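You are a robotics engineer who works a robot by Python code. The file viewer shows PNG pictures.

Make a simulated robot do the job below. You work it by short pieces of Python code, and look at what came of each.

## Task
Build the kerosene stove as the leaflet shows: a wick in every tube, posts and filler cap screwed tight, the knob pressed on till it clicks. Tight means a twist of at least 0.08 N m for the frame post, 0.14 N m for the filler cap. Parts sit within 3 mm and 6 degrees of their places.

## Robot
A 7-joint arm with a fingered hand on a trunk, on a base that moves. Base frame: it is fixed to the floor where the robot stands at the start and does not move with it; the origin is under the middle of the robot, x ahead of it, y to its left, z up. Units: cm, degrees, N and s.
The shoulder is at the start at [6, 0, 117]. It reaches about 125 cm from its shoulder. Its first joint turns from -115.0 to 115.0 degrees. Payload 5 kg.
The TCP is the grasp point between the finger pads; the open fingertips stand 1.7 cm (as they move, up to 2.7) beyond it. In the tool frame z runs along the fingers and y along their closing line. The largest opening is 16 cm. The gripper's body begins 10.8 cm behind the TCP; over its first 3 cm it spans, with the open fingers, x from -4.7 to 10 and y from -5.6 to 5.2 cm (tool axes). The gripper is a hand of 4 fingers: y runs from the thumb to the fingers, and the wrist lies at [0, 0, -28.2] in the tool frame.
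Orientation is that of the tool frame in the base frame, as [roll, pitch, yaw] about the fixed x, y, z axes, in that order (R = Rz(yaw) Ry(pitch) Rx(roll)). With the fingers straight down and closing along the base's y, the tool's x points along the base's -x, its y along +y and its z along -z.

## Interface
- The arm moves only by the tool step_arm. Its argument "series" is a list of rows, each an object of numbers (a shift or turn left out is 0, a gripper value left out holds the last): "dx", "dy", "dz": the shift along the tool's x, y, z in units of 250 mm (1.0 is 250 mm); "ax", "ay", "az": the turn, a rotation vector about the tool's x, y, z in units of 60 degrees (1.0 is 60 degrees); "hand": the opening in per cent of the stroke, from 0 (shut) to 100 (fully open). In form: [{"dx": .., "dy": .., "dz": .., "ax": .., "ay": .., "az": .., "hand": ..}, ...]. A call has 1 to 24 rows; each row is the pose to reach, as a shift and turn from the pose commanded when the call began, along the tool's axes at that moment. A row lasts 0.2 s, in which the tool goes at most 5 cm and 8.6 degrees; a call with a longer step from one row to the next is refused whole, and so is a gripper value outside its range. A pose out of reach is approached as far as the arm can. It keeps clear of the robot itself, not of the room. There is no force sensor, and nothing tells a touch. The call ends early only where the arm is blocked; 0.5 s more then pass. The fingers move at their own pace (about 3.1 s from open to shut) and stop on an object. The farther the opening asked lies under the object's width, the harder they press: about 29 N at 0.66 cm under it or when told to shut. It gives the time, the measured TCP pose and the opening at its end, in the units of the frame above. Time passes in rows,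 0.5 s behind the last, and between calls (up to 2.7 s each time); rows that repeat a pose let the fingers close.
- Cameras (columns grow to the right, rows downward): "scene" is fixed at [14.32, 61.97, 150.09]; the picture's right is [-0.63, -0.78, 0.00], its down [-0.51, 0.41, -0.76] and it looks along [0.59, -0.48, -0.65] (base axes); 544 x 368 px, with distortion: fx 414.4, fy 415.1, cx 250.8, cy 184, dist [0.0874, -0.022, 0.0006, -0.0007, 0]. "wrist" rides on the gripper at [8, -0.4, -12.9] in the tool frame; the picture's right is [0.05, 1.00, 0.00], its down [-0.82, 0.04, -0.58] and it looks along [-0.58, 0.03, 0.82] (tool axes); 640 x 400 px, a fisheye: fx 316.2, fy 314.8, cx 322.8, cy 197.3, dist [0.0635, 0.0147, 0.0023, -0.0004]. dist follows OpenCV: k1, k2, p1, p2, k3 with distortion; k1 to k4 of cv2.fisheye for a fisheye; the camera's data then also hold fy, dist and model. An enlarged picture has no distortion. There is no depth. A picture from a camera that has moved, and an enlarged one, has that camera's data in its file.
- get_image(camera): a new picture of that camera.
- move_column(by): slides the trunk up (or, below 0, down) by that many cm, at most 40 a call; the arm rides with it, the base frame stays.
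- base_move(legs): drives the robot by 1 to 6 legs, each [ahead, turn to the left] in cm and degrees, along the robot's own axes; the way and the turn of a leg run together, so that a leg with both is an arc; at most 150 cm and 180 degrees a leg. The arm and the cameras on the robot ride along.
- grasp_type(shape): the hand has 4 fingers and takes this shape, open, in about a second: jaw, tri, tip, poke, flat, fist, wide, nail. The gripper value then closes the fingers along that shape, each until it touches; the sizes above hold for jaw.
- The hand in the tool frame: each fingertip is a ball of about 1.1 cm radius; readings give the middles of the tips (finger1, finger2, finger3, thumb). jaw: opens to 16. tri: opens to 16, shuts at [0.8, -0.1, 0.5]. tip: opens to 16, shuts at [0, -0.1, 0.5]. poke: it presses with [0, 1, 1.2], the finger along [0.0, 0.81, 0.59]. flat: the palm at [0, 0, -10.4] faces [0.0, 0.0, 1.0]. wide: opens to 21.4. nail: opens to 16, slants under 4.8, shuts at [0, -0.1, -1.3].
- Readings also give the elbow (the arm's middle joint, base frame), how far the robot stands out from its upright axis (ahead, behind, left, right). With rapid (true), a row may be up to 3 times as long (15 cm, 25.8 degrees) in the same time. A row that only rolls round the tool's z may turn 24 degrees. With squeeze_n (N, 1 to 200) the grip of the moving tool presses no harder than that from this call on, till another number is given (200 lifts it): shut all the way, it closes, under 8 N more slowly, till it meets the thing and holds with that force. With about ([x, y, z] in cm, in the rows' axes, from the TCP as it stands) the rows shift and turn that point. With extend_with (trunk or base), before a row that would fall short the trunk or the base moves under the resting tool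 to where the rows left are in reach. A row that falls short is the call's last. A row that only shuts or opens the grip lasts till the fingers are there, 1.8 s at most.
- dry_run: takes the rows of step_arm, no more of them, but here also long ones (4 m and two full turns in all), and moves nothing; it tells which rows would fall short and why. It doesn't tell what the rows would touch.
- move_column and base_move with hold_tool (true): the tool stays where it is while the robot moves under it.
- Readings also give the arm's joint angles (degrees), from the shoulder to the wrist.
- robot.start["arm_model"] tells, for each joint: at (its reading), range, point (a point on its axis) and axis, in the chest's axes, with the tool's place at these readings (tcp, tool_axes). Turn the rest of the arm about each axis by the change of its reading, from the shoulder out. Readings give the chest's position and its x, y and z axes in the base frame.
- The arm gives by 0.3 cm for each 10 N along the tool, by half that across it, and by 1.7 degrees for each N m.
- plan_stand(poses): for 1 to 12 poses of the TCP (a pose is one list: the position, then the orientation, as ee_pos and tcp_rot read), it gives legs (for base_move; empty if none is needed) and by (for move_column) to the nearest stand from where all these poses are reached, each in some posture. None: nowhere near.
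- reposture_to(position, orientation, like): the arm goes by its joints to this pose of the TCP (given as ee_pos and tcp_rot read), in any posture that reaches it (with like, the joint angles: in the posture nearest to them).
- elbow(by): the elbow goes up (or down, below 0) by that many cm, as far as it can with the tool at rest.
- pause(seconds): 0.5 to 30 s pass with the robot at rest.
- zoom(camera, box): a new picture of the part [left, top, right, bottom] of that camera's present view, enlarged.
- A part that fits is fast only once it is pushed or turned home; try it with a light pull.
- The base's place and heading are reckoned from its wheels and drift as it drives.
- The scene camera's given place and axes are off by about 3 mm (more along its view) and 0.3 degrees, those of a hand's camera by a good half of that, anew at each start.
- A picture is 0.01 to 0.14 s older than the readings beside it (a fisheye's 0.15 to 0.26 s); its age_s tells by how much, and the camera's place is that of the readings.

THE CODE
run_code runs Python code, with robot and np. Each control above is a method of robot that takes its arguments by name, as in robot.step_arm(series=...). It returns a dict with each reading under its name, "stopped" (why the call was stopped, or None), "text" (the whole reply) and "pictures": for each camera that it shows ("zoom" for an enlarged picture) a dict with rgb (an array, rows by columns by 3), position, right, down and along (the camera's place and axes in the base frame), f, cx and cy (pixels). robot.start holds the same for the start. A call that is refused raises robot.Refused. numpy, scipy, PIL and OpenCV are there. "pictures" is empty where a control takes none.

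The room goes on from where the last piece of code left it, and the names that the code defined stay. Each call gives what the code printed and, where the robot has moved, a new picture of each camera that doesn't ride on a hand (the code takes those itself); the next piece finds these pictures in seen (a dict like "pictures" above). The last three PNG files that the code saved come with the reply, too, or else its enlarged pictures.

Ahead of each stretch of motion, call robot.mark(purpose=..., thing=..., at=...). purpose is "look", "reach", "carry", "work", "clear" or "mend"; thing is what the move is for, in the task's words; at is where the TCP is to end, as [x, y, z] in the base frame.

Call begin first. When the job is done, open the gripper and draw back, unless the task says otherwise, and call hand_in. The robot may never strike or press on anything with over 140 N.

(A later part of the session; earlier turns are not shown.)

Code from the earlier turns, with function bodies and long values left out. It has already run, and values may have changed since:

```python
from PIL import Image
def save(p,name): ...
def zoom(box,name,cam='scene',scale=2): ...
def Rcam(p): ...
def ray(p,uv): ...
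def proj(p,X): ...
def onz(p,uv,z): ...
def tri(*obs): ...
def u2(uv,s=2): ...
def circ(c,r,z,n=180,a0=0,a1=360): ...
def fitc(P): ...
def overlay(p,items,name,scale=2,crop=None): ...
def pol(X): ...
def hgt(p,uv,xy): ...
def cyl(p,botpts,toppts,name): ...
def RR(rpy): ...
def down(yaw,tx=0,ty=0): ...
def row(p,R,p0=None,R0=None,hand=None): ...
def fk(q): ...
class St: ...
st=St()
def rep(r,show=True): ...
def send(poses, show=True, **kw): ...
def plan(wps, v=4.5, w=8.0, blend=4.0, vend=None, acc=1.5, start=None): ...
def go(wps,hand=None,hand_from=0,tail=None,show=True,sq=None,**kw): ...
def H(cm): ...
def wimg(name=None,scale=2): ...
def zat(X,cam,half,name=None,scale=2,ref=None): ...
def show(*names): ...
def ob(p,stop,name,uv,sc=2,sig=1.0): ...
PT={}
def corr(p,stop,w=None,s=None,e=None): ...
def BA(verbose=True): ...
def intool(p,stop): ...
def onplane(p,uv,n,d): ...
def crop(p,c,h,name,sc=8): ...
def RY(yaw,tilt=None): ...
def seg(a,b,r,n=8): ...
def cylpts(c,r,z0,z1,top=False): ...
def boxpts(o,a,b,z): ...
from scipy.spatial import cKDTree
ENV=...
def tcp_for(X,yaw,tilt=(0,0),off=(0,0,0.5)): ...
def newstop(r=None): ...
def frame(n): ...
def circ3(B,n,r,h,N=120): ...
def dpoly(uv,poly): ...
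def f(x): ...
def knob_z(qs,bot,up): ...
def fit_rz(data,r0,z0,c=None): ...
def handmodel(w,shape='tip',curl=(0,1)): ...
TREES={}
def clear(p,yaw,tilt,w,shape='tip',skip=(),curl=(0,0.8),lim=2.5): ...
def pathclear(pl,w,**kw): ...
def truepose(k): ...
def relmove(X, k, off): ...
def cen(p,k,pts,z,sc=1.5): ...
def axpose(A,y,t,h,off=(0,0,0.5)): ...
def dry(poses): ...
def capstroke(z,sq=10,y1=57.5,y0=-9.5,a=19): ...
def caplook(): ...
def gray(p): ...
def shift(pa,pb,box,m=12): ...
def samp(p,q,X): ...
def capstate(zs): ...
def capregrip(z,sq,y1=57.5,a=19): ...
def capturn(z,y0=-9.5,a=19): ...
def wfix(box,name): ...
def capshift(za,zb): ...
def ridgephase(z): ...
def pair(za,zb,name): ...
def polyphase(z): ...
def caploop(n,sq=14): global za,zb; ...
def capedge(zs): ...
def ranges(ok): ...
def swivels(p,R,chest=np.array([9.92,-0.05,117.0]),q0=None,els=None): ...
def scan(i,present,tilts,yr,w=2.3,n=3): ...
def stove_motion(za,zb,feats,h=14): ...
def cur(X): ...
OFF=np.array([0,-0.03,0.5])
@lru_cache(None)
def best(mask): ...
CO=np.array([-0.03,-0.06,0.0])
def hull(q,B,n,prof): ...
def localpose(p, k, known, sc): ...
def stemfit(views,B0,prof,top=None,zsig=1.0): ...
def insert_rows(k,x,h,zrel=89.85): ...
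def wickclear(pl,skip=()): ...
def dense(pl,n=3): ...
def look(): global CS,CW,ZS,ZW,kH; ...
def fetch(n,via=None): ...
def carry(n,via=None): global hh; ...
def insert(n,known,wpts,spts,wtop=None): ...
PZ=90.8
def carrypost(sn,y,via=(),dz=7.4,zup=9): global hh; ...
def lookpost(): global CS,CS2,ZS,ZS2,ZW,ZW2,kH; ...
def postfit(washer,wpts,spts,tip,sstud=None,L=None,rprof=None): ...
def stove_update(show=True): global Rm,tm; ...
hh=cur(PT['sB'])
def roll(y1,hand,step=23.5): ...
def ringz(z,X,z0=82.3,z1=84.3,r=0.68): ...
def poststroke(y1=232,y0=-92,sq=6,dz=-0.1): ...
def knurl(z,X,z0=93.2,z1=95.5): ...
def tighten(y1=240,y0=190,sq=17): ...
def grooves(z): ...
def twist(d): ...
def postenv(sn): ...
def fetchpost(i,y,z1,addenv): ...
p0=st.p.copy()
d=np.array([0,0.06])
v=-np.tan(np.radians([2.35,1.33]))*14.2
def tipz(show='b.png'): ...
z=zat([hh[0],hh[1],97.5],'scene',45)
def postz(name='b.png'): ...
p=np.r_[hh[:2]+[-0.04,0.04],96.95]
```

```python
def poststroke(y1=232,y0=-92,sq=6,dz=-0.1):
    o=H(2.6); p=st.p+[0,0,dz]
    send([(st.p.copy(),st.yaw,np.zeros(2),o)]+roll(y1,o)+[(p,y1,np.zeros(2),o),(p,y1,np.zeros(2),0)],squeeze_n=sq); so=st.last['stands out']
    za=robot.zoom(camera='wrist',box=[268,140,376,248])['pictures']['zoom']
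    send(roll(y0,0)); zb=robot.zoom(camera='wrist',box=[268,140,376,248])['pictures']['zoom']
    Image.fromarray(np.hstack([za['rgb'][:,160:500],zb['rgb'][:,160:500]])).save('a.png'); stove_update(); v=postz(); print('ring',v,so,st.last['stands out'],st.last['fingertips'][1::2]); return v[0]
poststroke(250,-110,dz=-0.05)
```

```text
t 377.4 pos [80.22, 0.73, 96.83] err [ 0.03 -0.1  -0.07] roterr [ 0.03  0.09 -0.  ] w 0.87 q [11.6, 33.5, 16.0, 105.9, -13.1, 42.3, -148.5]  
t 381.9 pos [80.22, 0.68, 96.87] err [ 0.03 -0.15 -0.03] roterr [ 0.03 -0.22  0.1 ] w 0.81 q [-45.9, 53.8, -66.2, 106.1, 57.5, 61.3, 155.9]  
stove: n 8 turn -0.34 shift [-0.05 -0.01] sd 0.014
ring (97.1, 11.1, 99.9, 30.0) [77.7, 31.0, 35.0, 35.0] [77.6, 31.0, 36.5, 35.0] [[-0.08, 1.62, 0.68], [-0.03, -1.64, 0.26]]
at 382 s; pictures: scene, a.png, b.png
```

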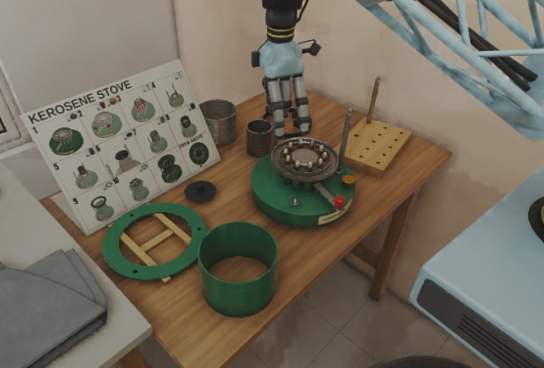

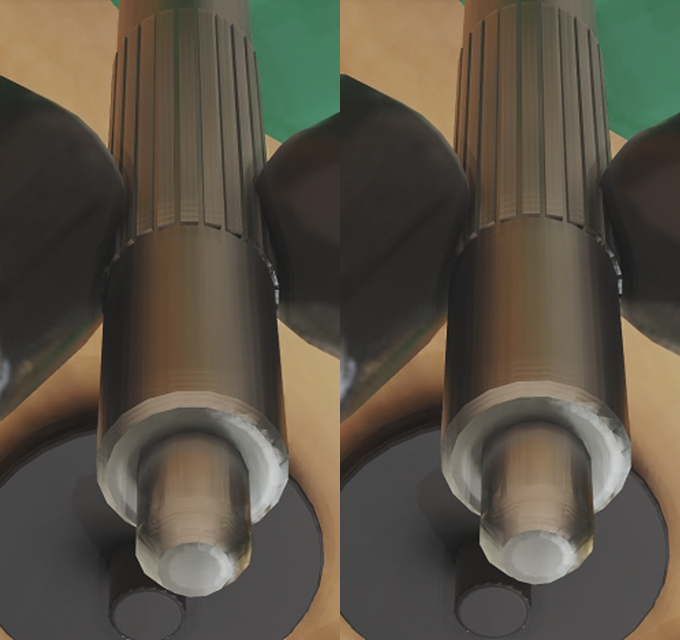

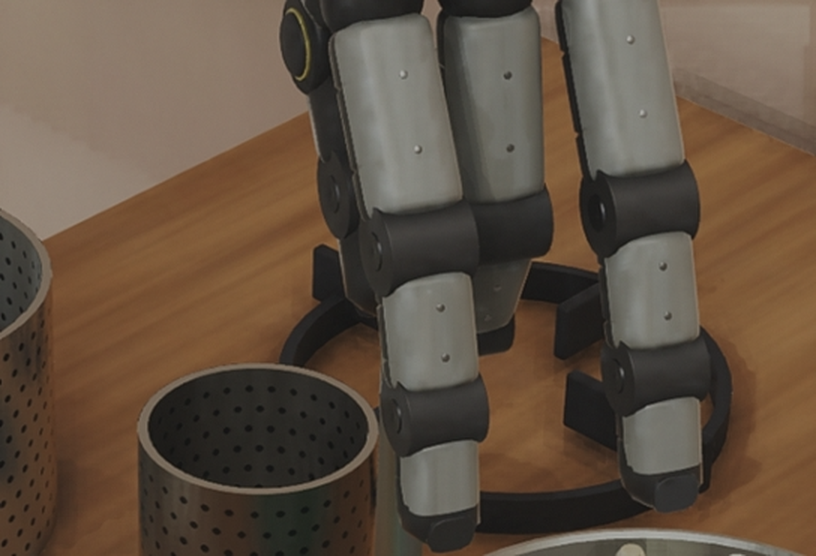

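```python
poststroke(256,-104)
```

```text
t 388.6 pos [80.22, 0.74, 96.67] err [ 0.03 -0.09 -0.13] roterr [-0.02 -0.1  -0.2 ] w 0.98 q [13.2, 33.8, 18.0, 106.0, -15.0, 42.5, -152.7]  
t 392.6 pos [80.25, 0.78, 96.69] err [ 0.06 -0.05 -0.11] roterr [ 0.27 -0.17 -0.5 ] w 0.96 q [-45.4, 53.3, -65.4, 106.0, 56.9, 61.0, 150.8]  
stove: n 8 turn -0.35 shift [-0.05 -0.01] sd 0.014
ring (96.855, 6.0, 99.555, 13.9) [77.8, 31.0, 35.0, 35.0] [77.8, 31.0, 36.1, 35.0] [[0.01, 1.6, 0.74], [0.03, -1.68, 0.36]]
at 393 s; pictures: scene, a.png, b.png
```

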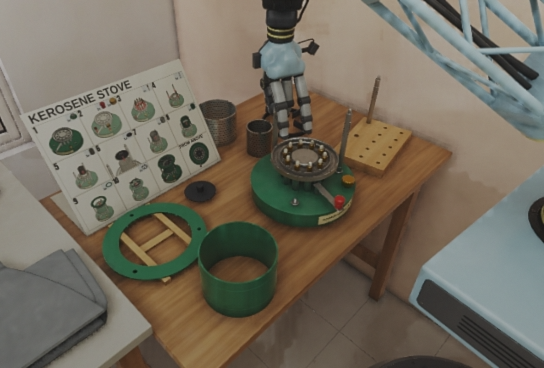

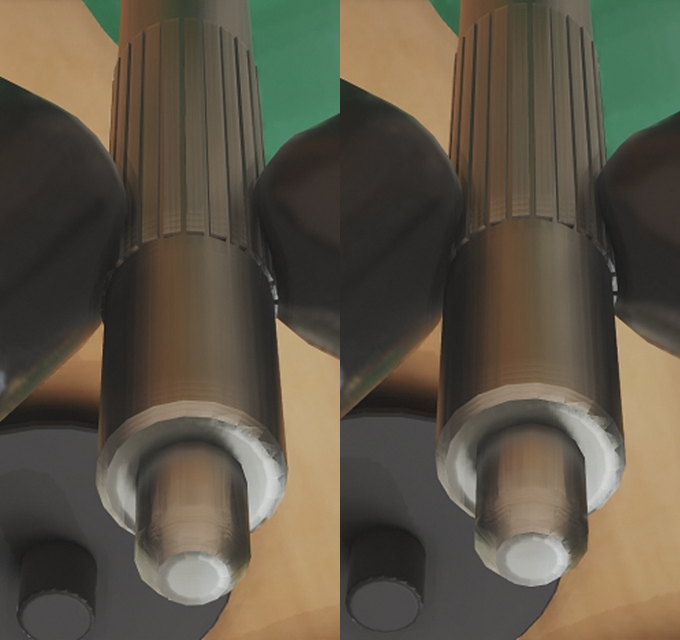

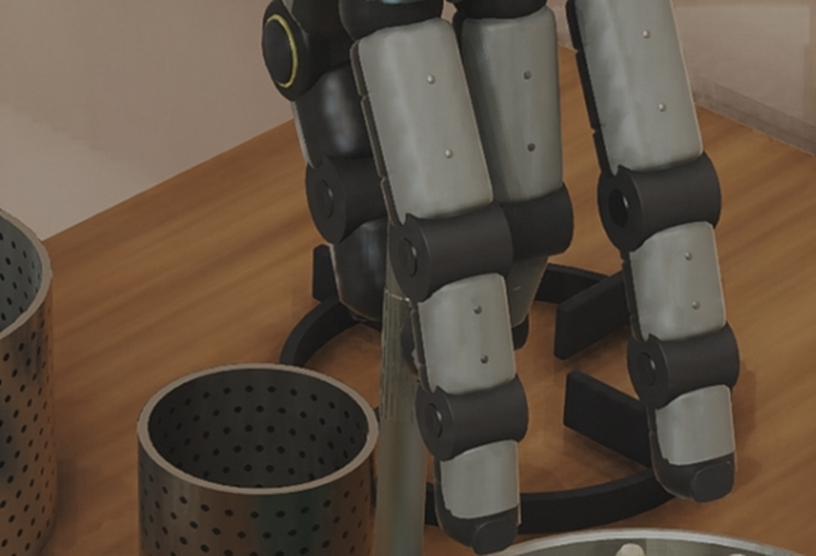

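```python
poststroke(260,-100)
```

```text
t 399.4 pos [80.02, 0.75, 96.65] err [-0.17 -0.08 -0.05] roterr [ 0.18 -0.13 -0.1 ] w 1.0 q [13.3, 34.0, 18.1, 106.0, -14.8, 42.3, -157.0]  
t 403.3 pos [80.03, 0.75, 96.65] err [-0.16 -0.08 -0.05] roterr [ 0.2  -0.04 -0.4 ] w 0.9 q [-45.2, 53.2, -65.0, 106.0, 56.7, 60.8, 146.9]  
stove: n 8 turn -0.35 shift [-0.05 -0.01] sd 0.014
ring (96.76, 25.9, 99.075, 19.2) [77.8, 31.0, 35.0, 35.0] [77.8, 31.0, 35.9, 35.0] [[-0.01, 1.49, 0.71], [0.05, -1.75, 0.38]]
at 403 s; pictures: scene, a.png, b.png
```

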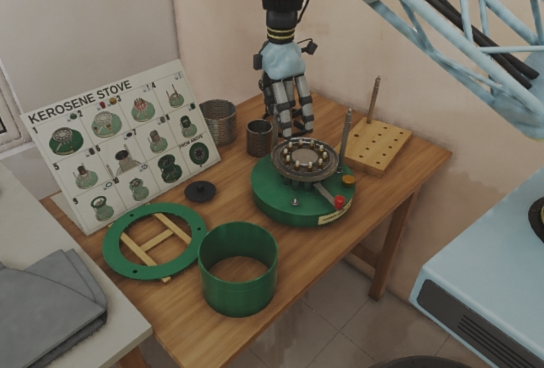

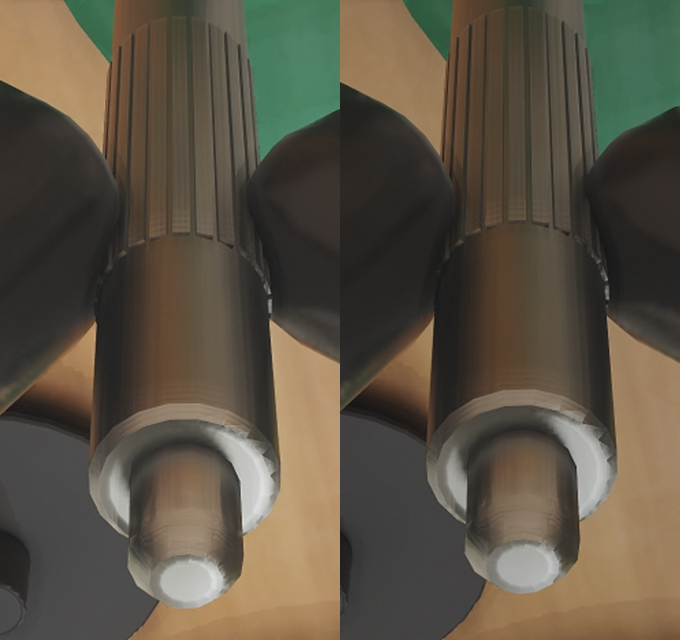

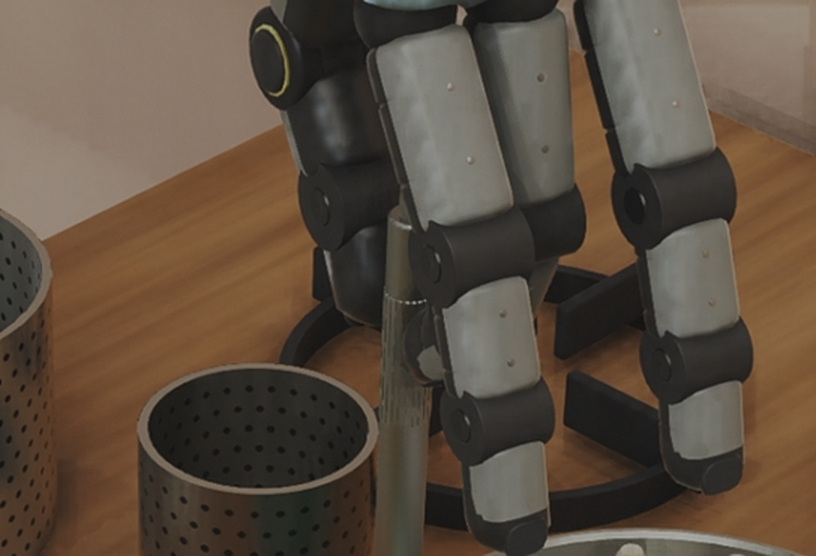

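```python
def tighten(y1=240,y0=190,sq=17,dz=0,step=22):
    o=H(2.6); p=st.p+[0,0,dz]
    send([(st.p.copy(),st.yaw,np.zeros(2),o)]+roll(y1,o)+[(p,y1,np.zeros(2),o),(p,y1,np.zeros(2),0)],squeeze_n=sq)
    za=robot.zoom(camera='wrist',box=[268,140,376,248])['pictures']['zoom']; f0=st.last['fingertips'][1::2]
    send(roll(y0,0,step)); zb=robot.zoom(camera='wrist',box=[268,140,376,248])['pictures']['zoom']
    Image.fromarray(np.hstack([za['rgb'][:,160:500],zb['rgb'][:,160:500]])).save('a.png'); stove_update(); print('ring',postz(),f0,st.last['fingertips'][1::2]); print(grooves(za),grooves(zb))
tighten(250,250-217.5,17,dz=-0.08)
```

```text
t 410.9 pos [80.15, 0.79, 96.54] err [-0.04 -0.04 -0.08] roterr [-0.15  0.16 -0.1 ] w 1.04 q [10.9, 33.8, 15.1, 106.0, -12.7, 42.1, -148.7]  
t 413.4 pos [80.08, 0.68, 96.61] err [-0.11 -0.15 -0.01] roterr [ 0.12  0.19 -0.4 ] w 1.01 q [-28.7, 38.5, -37.4, 105.9, 31.6, 46.6, 32.5]  
stove: n 8 turn -0.48 shift [-0.03 -0.02] sd 0.018
ring (96.91, 4.5, 99.095, 3.5) [[0.02, 1.55, 0.62], [-0.02, -1.59, 0.32]] [[0.13, 1.26, 0.58], [0.08, -1.77, 0.37]]
[279, 294, 312, 335, 337, 361, 381, 397, 410, 418, 426] [284, 304, 327, 332, 354, 374, 401]
at 413 s; pictures: scene, a.png, b.png
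```

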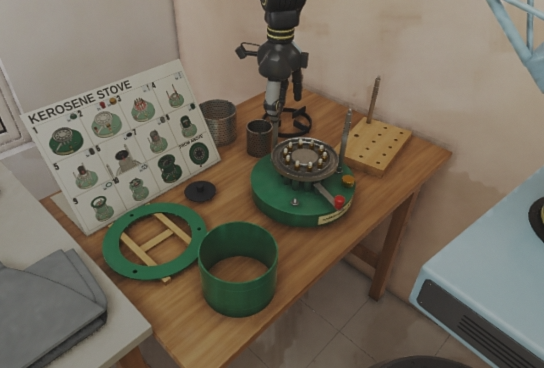

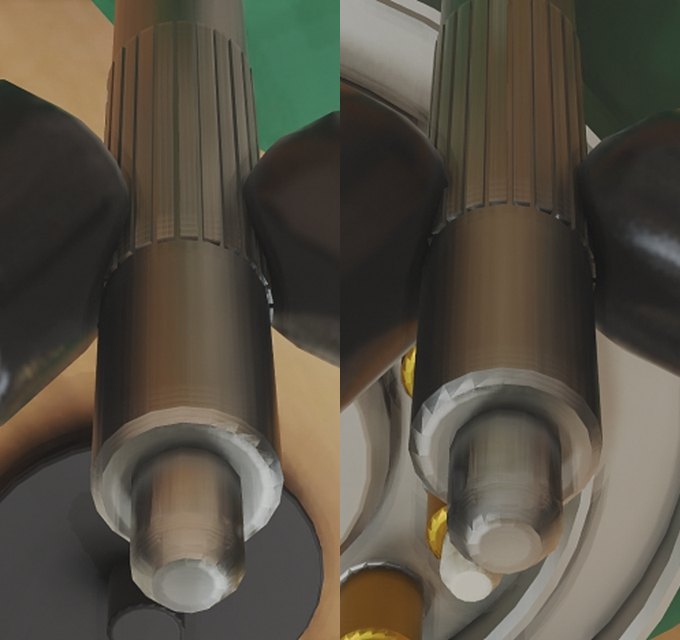

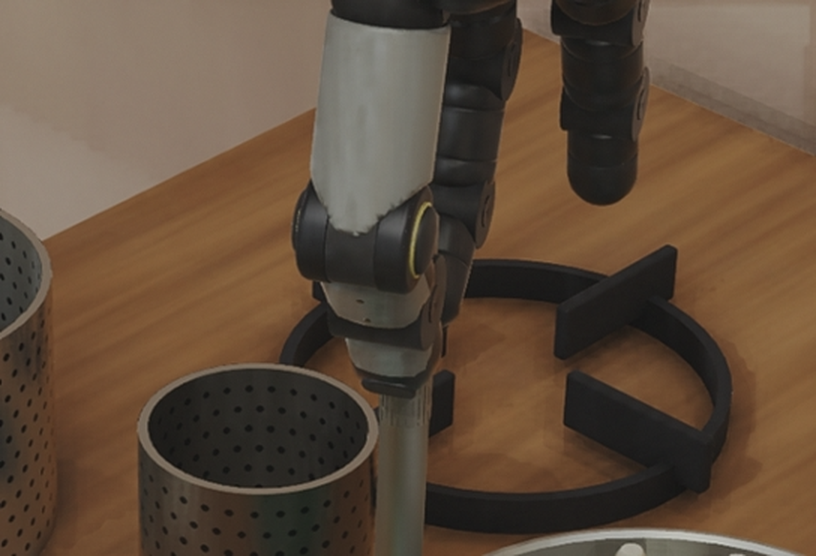

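```python
twist(37.5); print(st.last['fingertips'][1::2])
```

```text
t 414.6 pos [80.44, 0.69, 96.7] err [ 0.25 -0.14  0.08] roterr [ 0.09 -0.11 -0.2 ] w 1.03 q [-34.8, 42.0, -46.5, 105.9, 39.6, 49.6, 63.9]  
[284, 304, 327, 332, 354, 374, 395, 401] [270, 284, 302, 323, 349, 371, 387, 400]
stove: n 8 turn -0.52 shift [-0.03 -0.03] sd 0.02
[[-0.02, 1.35, 0.6], [0.02, -1.68, 0.39]]
at 415 s; pictures: scene, a.png
```

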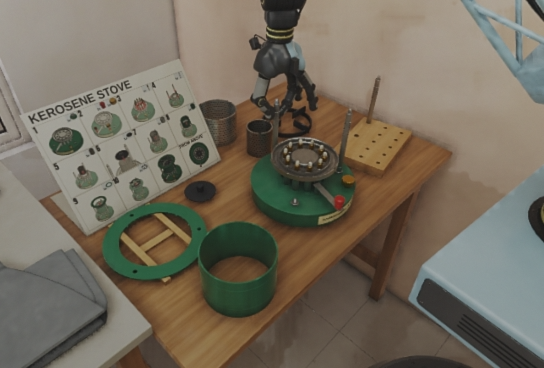

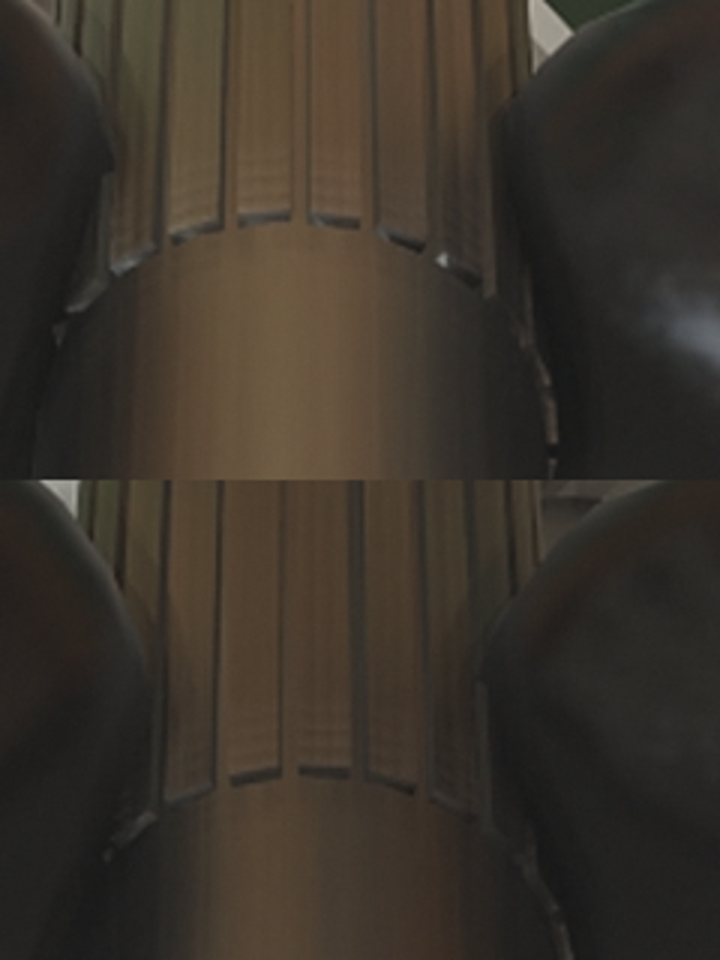

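```python
print(postz())
print(st.p,st.yaw,PT['p2'],cur(PT['sA']),list(ENV.keys()))
```

```text
(96.71, 30.3, 99.025, 45.5)
[80.19  0.83 96.62] -5.0 [ 78.68 -37.68  94.65] [64.38  8.14 82.89] ['shield', 'counter', 'ring', 'plate', 'platefloor', 'tank', 'knob', 'lever', 'studs', 'spr', 'leaflet', 'p2', 'inner', 'outer', 'wall', 'cap', 'rack', 'in1', 'in5', 'in0', 'in6', 'in7', 'in8', 'in4', 'in9', 'in2', 'in3', 'PB']
at 415 s; pictures: b.png
```

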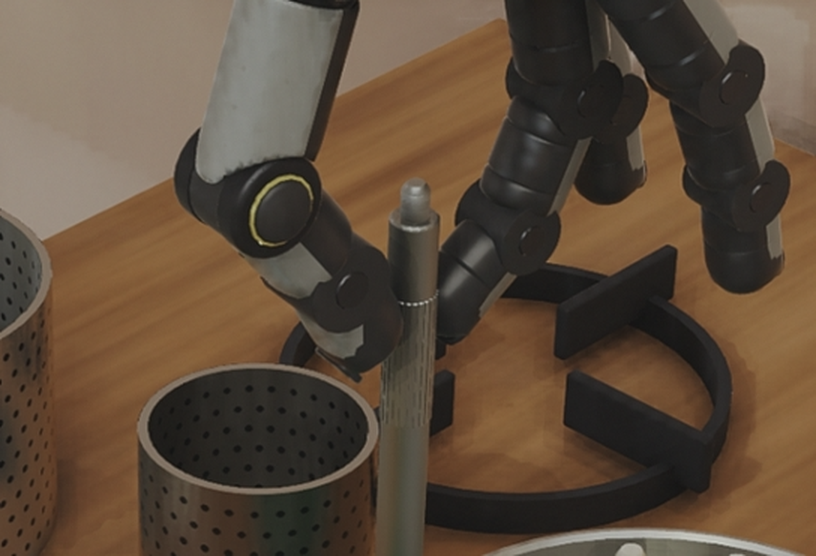

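```python
robot.mark(purpose='clear',thing='frame post',at=[80.2,0.8,103.5])
try:
    fetchpost(2,88,104,{'PC':postenv('sC')})
except RuntimeError as e: print('ERR',e)
wimg('a.png')
```

```text
20 {'PC': 0.68, 'p2': 0.72}
t 423.1 pos [78.76, -37.68, 91.27] err [ 0.02 -0.06 -0.03] roterr [ 0.01  0.2  -0.1 ] w 0.92 q [14.5, 47.2, -24.3, 91.2, 24.4, 47.1, -46.7]  
[[-0.01, 1.59, 0.57], [-0.04, -1.69, 0.39]] [81.4, 31.0, 35.0, 44.6]
at 423 s; pictures: scene, a.png
```

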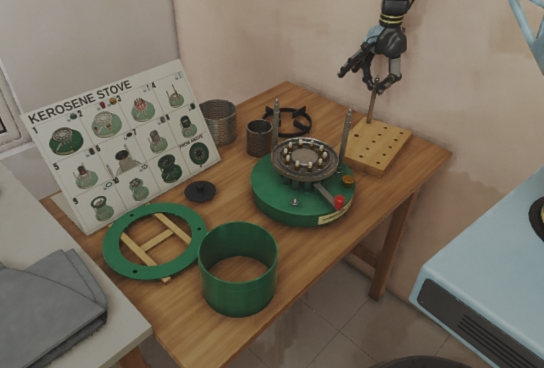

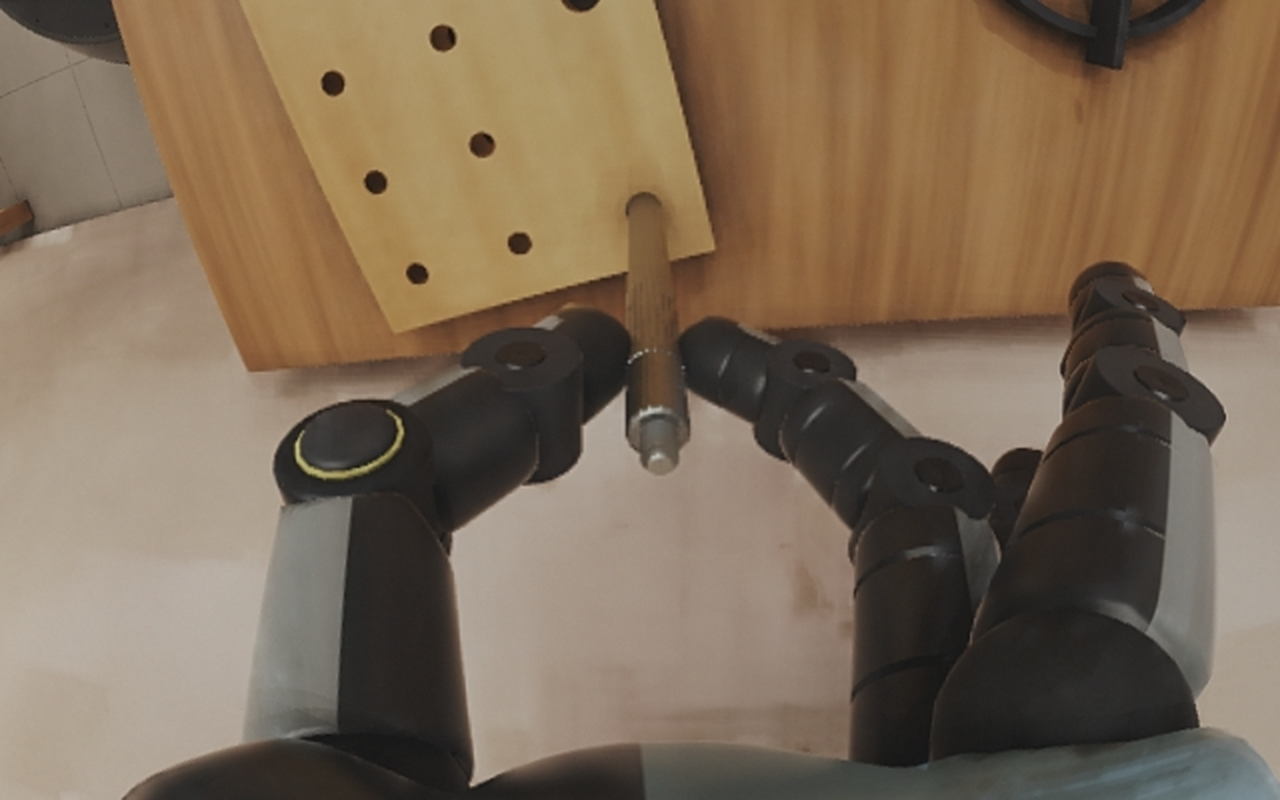

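```python
stove_update()
for s in ['sB','sC']:
    X=cur(PT[s]); z=zat([X[0],X[1],97.5],'scene',45); print(s,ringz(z,X,96.0,97.6,0.65), ringz(z,X,98.0,99.5,0.65))
hh=cur(PT['sA']); y=200; t=np.zeros(2); p0=st.p.copy()
fd=np.array([np.cos(np.radians(y-90)),np.sin(np.radians(y-90)),0])
g=tcp_for([hh[0],hh[1],PZ+7.2],y,(0,0),OFF)-CO+0.42*fd
lift=[(p0+[0,0,d],st.yaw,t) for d in (0.5,1.4,2.8,4.8)]
zu=108.3
pl=lift+plan([(np.r_[p0[:2],99],st.yaw),(np.array([75.5,-22,zu]),125),(np.array([72,-5,zu]),165),(np.r_[g[:2]+0.5*fd[:2],zu],y),(g,y)],blend=[2.5,5,4,2.0],v=3.8,w=8.4,vend=0.8,acc=2.0,start=lift[-1])
c=pathclear(dense(pl),1.3,lim=2); out={}
for p,yy,tt in dense(pl)[12:]:
    f=np.array([np.cos(np.radians(yy-90)),np.sin(np.radians(yy-90)),0])
    X=p-np.outer(np.linspace(0,15.0,30),np.array([0,0,1])+f*0.04)
    for k,P in ENV.items():
        if k not in TREES or TREES[k][0] is not P: TREES[k]=(P,cKDTree(P))
        d=round(float(TREES[k][1].query(X)[0].min()-0.7),2)
        if d<3 and k not in('studs',): out[k]=min(out.get(k,9),d)
print(len(pl),c,out,g)
print(dry(pl[::2][:24]))
```

```text
stove: n 8 turn -0.46 shift [-0.04 -0.03] sd 0.015
sB (96.655, 22.9) (98.975, 47.5)
sC (96.695, 27.8) (99.015, 49.2)
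24 {} {'rack': 2.19, 'in8': 2.79, 'in4': 2.91, 'in3': 2.92, 'plate': 0.98, 'platefloor': 1.4, 'tank': 1.31} [64.24  8.62 98.5 ]
every row is in reach
at 423 s; pictures: scene, 518_zoom.png, 519_zoom.png, 520_zoom.png
```

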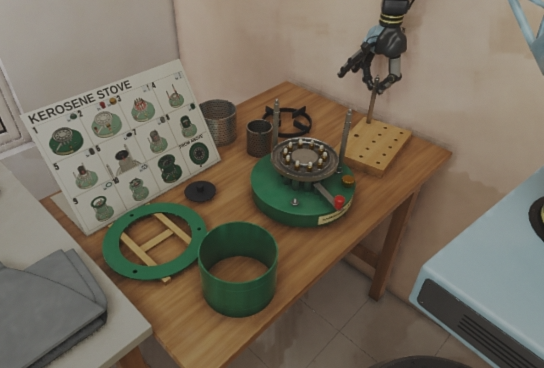

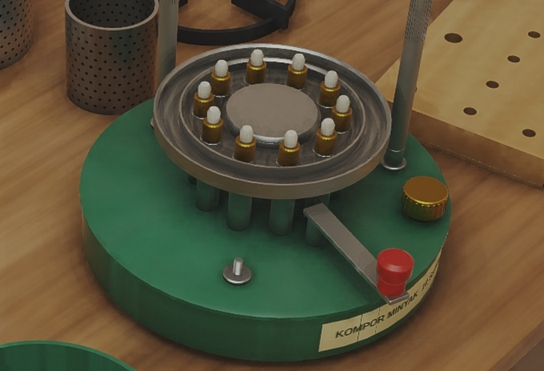

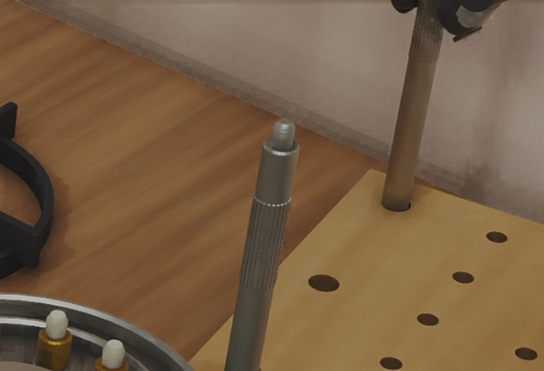

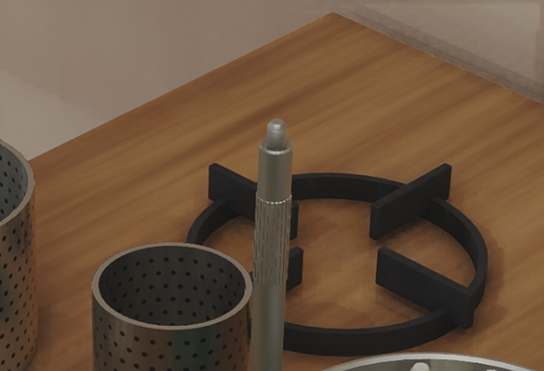

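```python
robot.mark(purpose='carry',thing='frame post',at=[hh[0],hh[1],97.0])
r=send([(p,yy,tt,0) for p,yy,tt in pl]); print(r['fingertips'][1::2],r['stands out'])
lookpost()
```

```text
t 428.3 pos [64.18, 8.43, 98.4] err [-0.06 -0.19 -0.1 ] roterr [ 0.19  0.07 -0.4 ] w 0.9 q [-11.1, 18.9, -1.3, 128.0, 1.1, 33.2, -100.8]  
[[-0.01, 1.59, 0.57], [0.0, -1.67, 0.38]] [60.4, 31.0, 35.0, 35.0]
stud at [[330.09 309.92]
 [330.38 288.94]] [774.22 516.14]
at 428 s; pictures: scene, a.png, b.png
```

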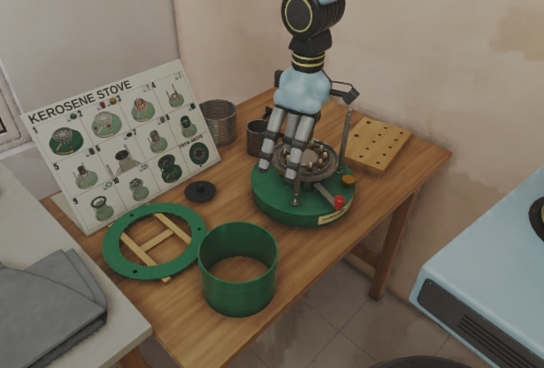

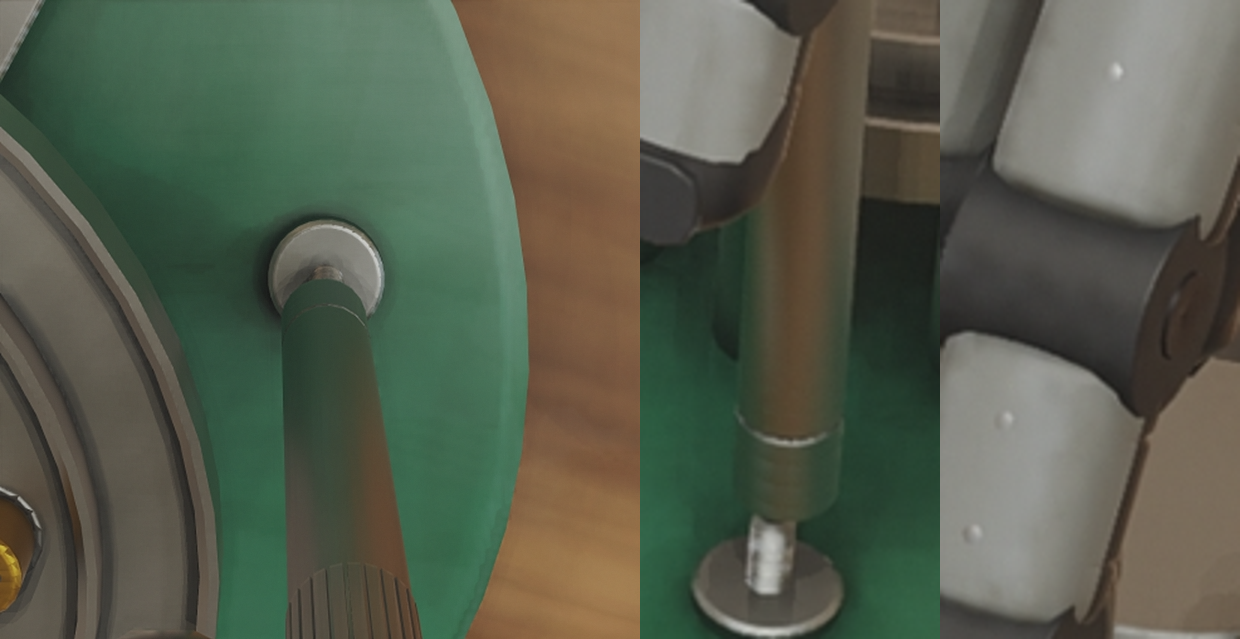

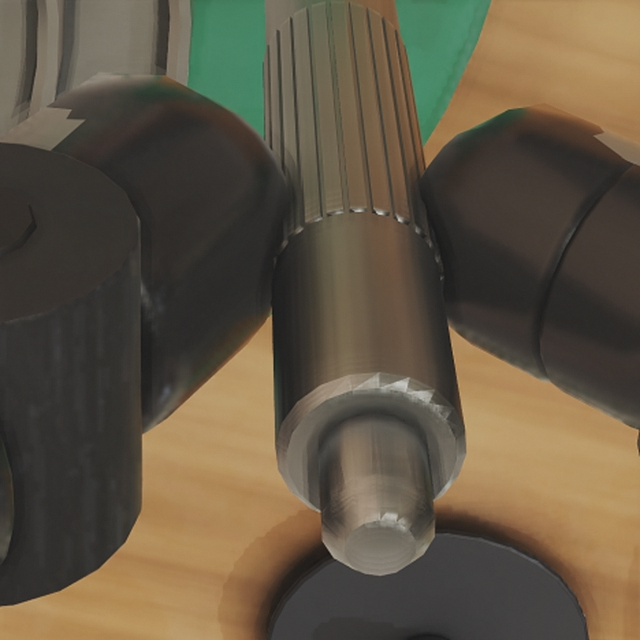

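```python
xP=postfit((326,277),[(324,280),(281,322),(367,320),(288,590),(413,590)],[(786,520),(733,470),(840,480),(738,390),(845,400),(746,260),(857,250)],(381,544),None,L=18.25)
print(proj(corr(ZS,'s'),hh-[0,0,1.21]),(proj(corr(ZS,'s'),hh-[0,0,1.21])[0]-CS+0.5)*3+[640,0])
Image.open('a.png').crop((660,380,900,639)).resize((720,777),Image.BICUBIC).save('c.png')
```

```text
corr [ 0.11  0.1   0.04  0.09 -0.09  0.  ] foot [64.37  8.08 83.65] offset [-0.01  0.06] gap 0.76 tilt [-0.87  1.89] L 18.29 contact in tool [0.12 0.07 0.5 ] rms 2.88
[[271.14 267.98]] [767.92 583.45]
at 428 s; pictures: c.png
```

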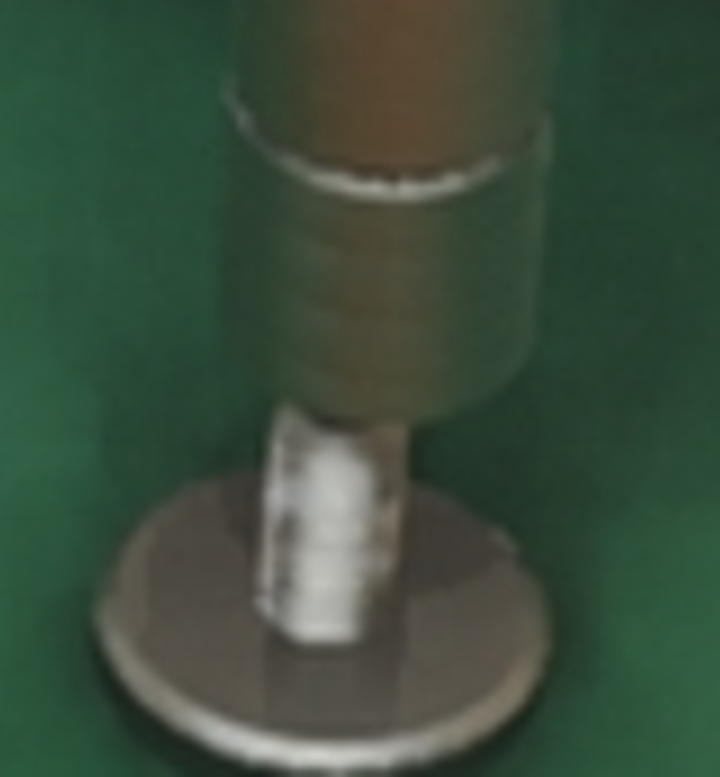

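```python
p0=st.p.copy(); z=np.zeros(2); y=st.yaw
d=np.array([0.09,0.07]); v=np.array([0.18,-0.44])
send([(p0+np.r_[d,-0.2],y,z,0),(p0+np.r_[d,-0.5],y,z,0),(p0+np.r_[d,-0.8],y,z,0),(p0+np.r_[d+v*0.15,-1.05],y,z,0),(p0+np.r_[d+v*0.6,-1.25],y,z,0),(p0+np.r_[d+v,-1.35],y,z,0)])
print(st.p,st.last['fingertips'][1::2])
lookpost(); print(ringz(ZS,hh))
```

```text
t 429.8 pos [64.35, 8.09, 97.19] err [-0.16 -0.16  0.04] roterr [ 0.15  0.16 -0.2 ] w 0.9 q [-10.4, 20.4, -1.1, 128.1, 1.1, 31.7, -101.5]  
[64.51  8.25 97.15] [[-0.01, 1.59, 0.57], [0.0, -1.67, 0.38]]
stud at [[327.82 307.26]
 [327.23 284.66]] [774.22 516.14]
(83.63, 35.1)
at 430 s; pictures: scene, a.png, b.png
```

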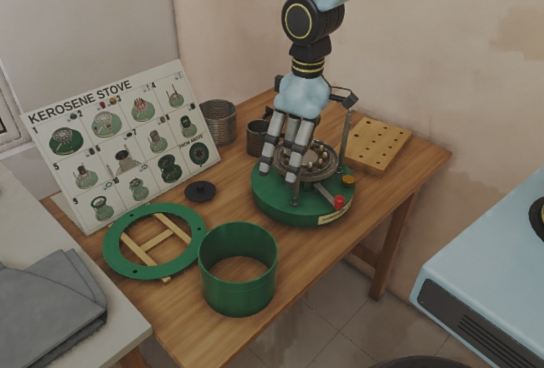

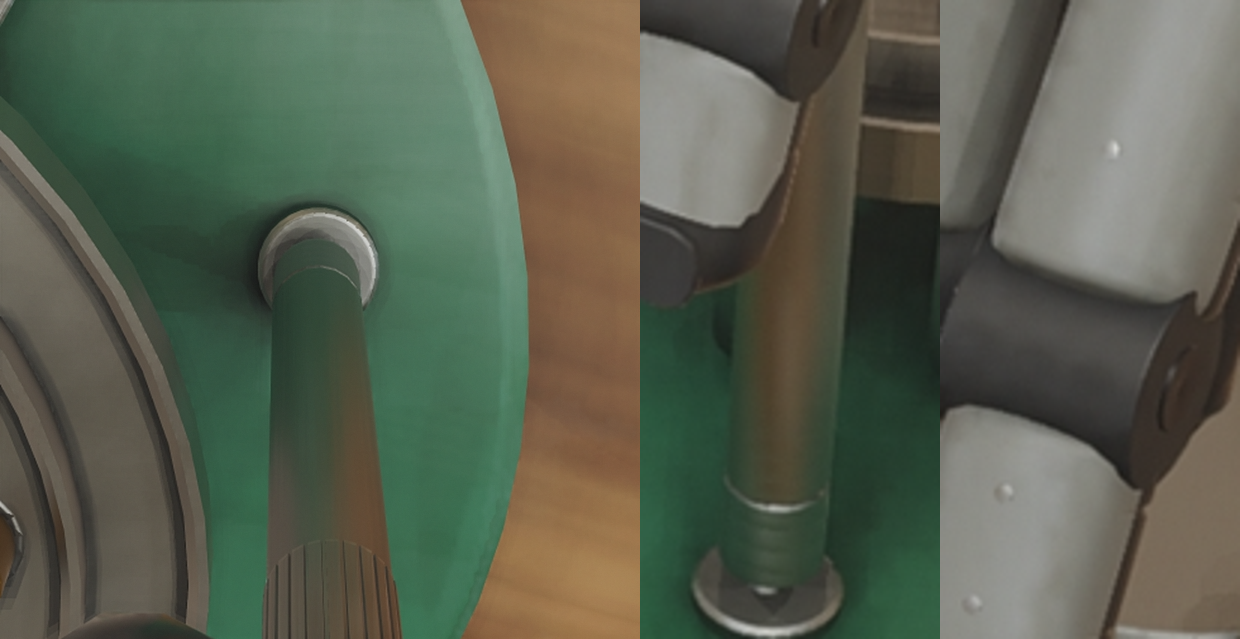

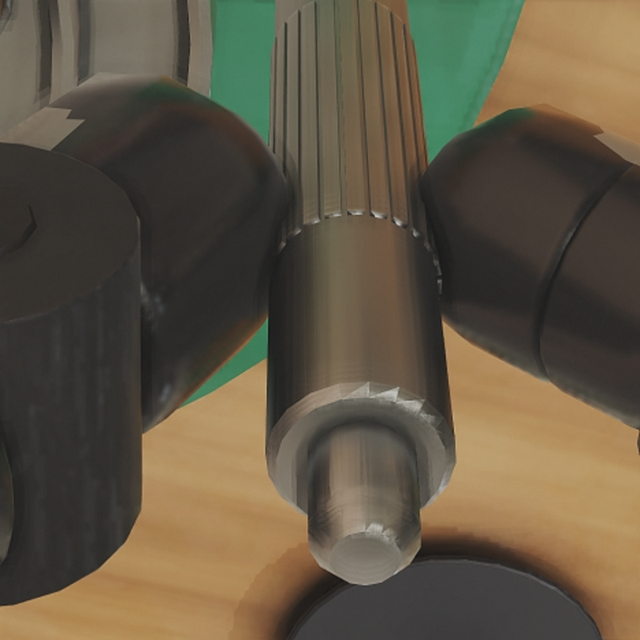

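```python
X=cur(PT['sB']); z=zat([X[0],X[1],84],'scene',45); print(ringz(z,X))
z2=zat([hh[0],hh[1],84],'scene',45); print(ringz(z2,hh))
Image.fromarray(np.hstack([z['rgb'][100:300,170:370],z2['rgb'][100:300,170:370]])).resize((1200,600),Image.BICUBIC).save('a.png')
```

```text
(83.095, 28.4)
(83.645, 37.6)
at 430 s; pictures: a.png
```

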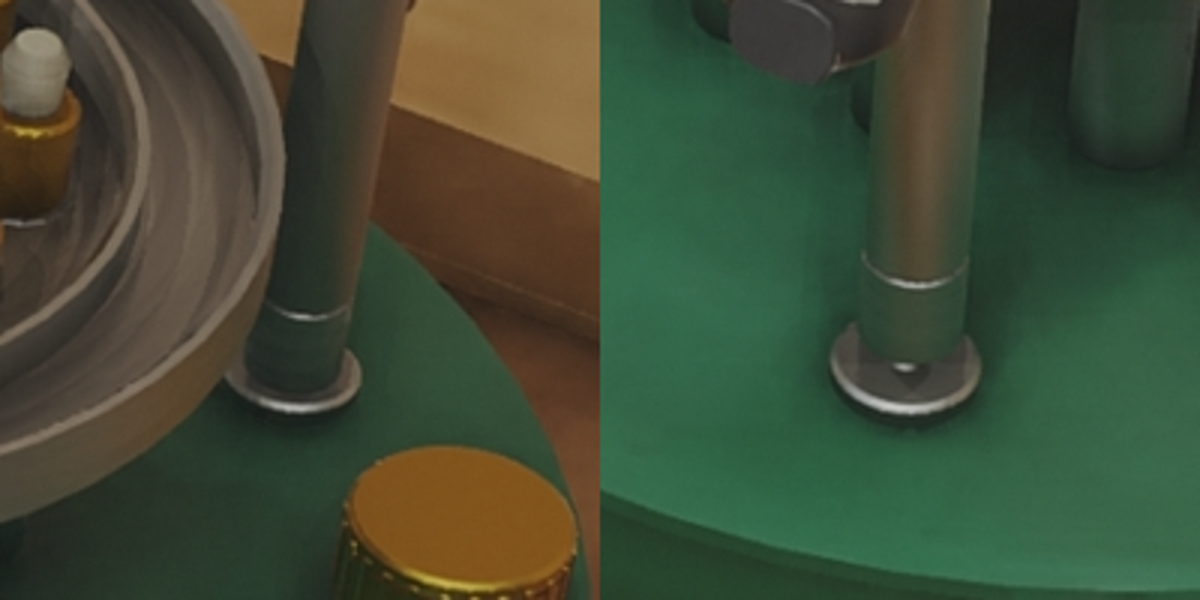

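```python
def postz(name='b.png'):
    z=zat([hh[0],hh[1],84],'scene',45,name,1.5); return ringz(z,hh)
robot.mark(purpose='work',thing='frame post',at=[hh[0],hh[1],96.5])
p=np.r_[hh[:2]+[0.08,0.1],96.9]
send([(p,200,np.zeros(2),0)]+[(p,y,t,h) for _,y,t,h in roll(-90,0)])
print(postz(),st.last['stands out'],st.last['fingertips'][1::2]); stove_update()
```

```text
t 433.2 pos [64.43, 8.12, 96.97] err [-0.01 -0.12  0.07] roterr [ 0.2 -0.  -0.5] w 0.95 q [-64.7, 42.3, -69.2, 128.1, 55.5, 49.9, 139.2]  
(83.445, 35.6) [61.9, 31.0, 38.9, 35.0] [[-0.01, 1.59, 0.57], [0.0, -1.67, 0.38]]
stove: n 5 turn -0.26 shift [-0.03  0.01] sd 0.017
at 433 s; pictures: scene, b.png
```

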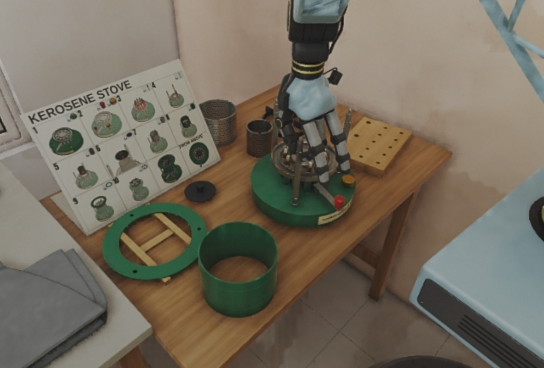

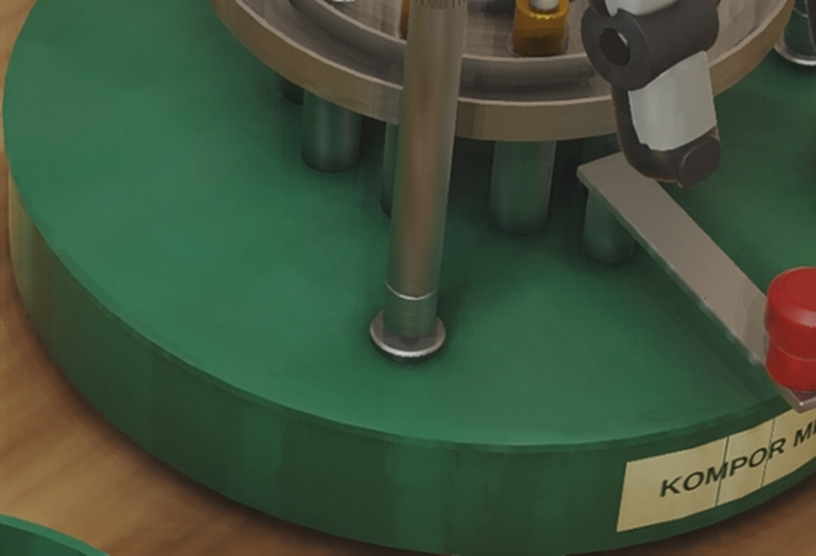

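```python
v=poststroke(260,-90)
if 83.3<v<83.4: v=poststroke(260,-90)
```

```text
t 440.0 pos [64.49, 8.1, 96.81] err [ 0.05 -0.14  0.01] roterr [-0.28  0.15 -0.2 ] w 0.96 q [2.2, 21.2, 13.5, 128.1, -9.7, 31.7, -151.3]  
t 443.8 pos [64.46, 8.14, 96.88] err [ 0.02 -0.1   0.08] roterr [ 0.   0.  -0.4] w 0.84 q [-64.8, 42.6, -69.4, 128.1, 55.8, 50.1, 138.9]  
stove: n 4 turn -0.28 shift [-0.03  0.02] sd 0.015
ring (83.355, 35.1) [62.0, 31.0, 35.0, 35.0] [61.9, 31.0, 39.2, 35.0] [[0.04, 1.67, 0.73], [0.0, -1.67, 0.38]]
t 450.4 pos [64.49, 8.15, 96.68] err [ 0.05 -0.09 -0.02] roterr [-0.1   0.02 -0.  ] w 1.13 q [2.1, 21.3, 13.3, 128.1, -9.2, 31.6, -151.8]  
t 454.2 pos [64.56, 7.95, 96.72] err [ 0.12 -0.29  0.02] roterr [ 0.   0.  -0.4] w 1.18 q [-64.7, 42.7, -69.3, 128.1, 55.8, 50.1, 138.8]  
stove: n 4 turn -0.24 shift [-0.03  0.03] sd 0.018
ring (83.265, 33.6) [62.1, 31.0, 35.0, 35.0] [62.0, 31.0, 39.2, 35.0] [[0.02, 1.65, 0.55], [-0.03, -1.56, 0.32]]
at 454 s; pictures: scene, a.png, b.png
```

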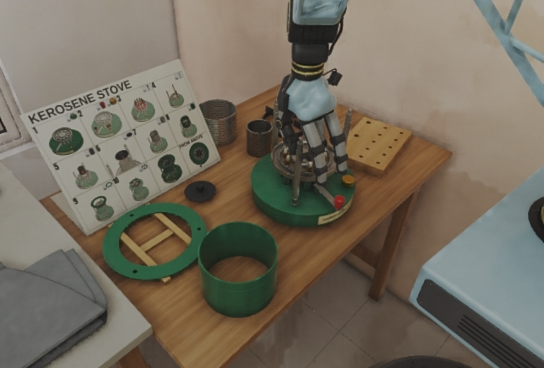

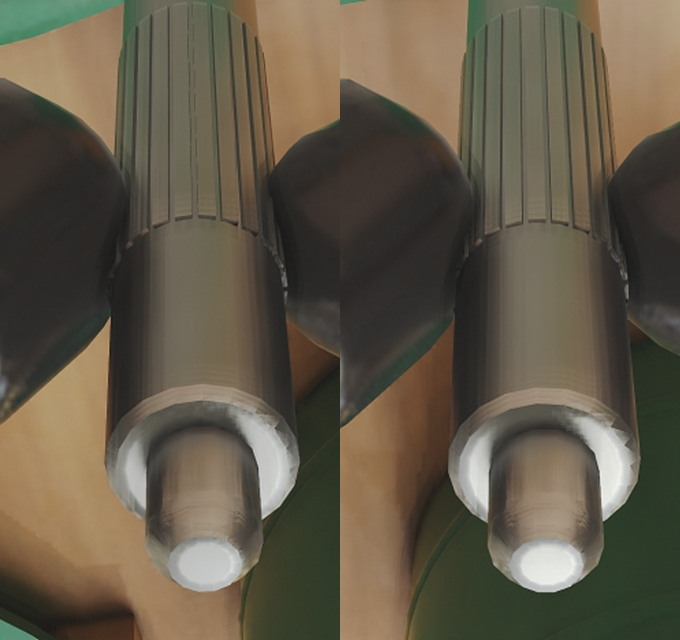

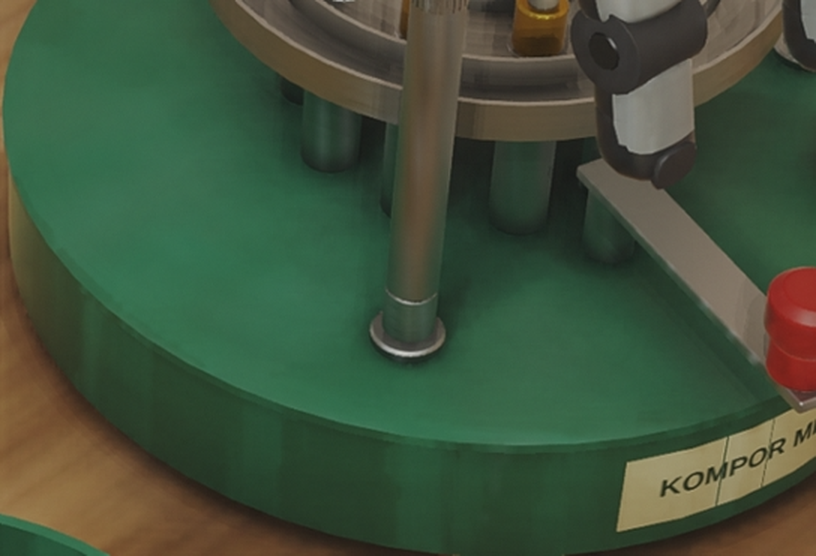

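```python
v=poststroke(260,-90)
```

```text
t 461.1 pos [64.41, 8.22, 96.68] err [-0.03 -0.02  0.08] roterr [ 0.2  -0.03 -0.1 ] w 1.21 q [2.3, 21.4, 13.5, 128.3, -9.3, 31.0, -151.8]  
t 464.9 pos [64.39, 8.26, 96.65] err [-0.05  0.02  0.05] roterr [ 0.   0.  -0.4] w 1.24 q [-65.0, 43.3, -69.6, 128.2, 56.5, 50.4, 138.4]  
stove: n 4 turn -0.28 shift [-0.03  0.02] sd 0.018
ring (83.175, 37.3) [62.1, 31.0, 35.0, 35.0] [61.9, 31.0, 39.6, 35.0] [[-0.05, 1.63, 0.54], [0.01, -1.49, 0.26]]
at 465 s; pictures: scene, a.png, b.png
```

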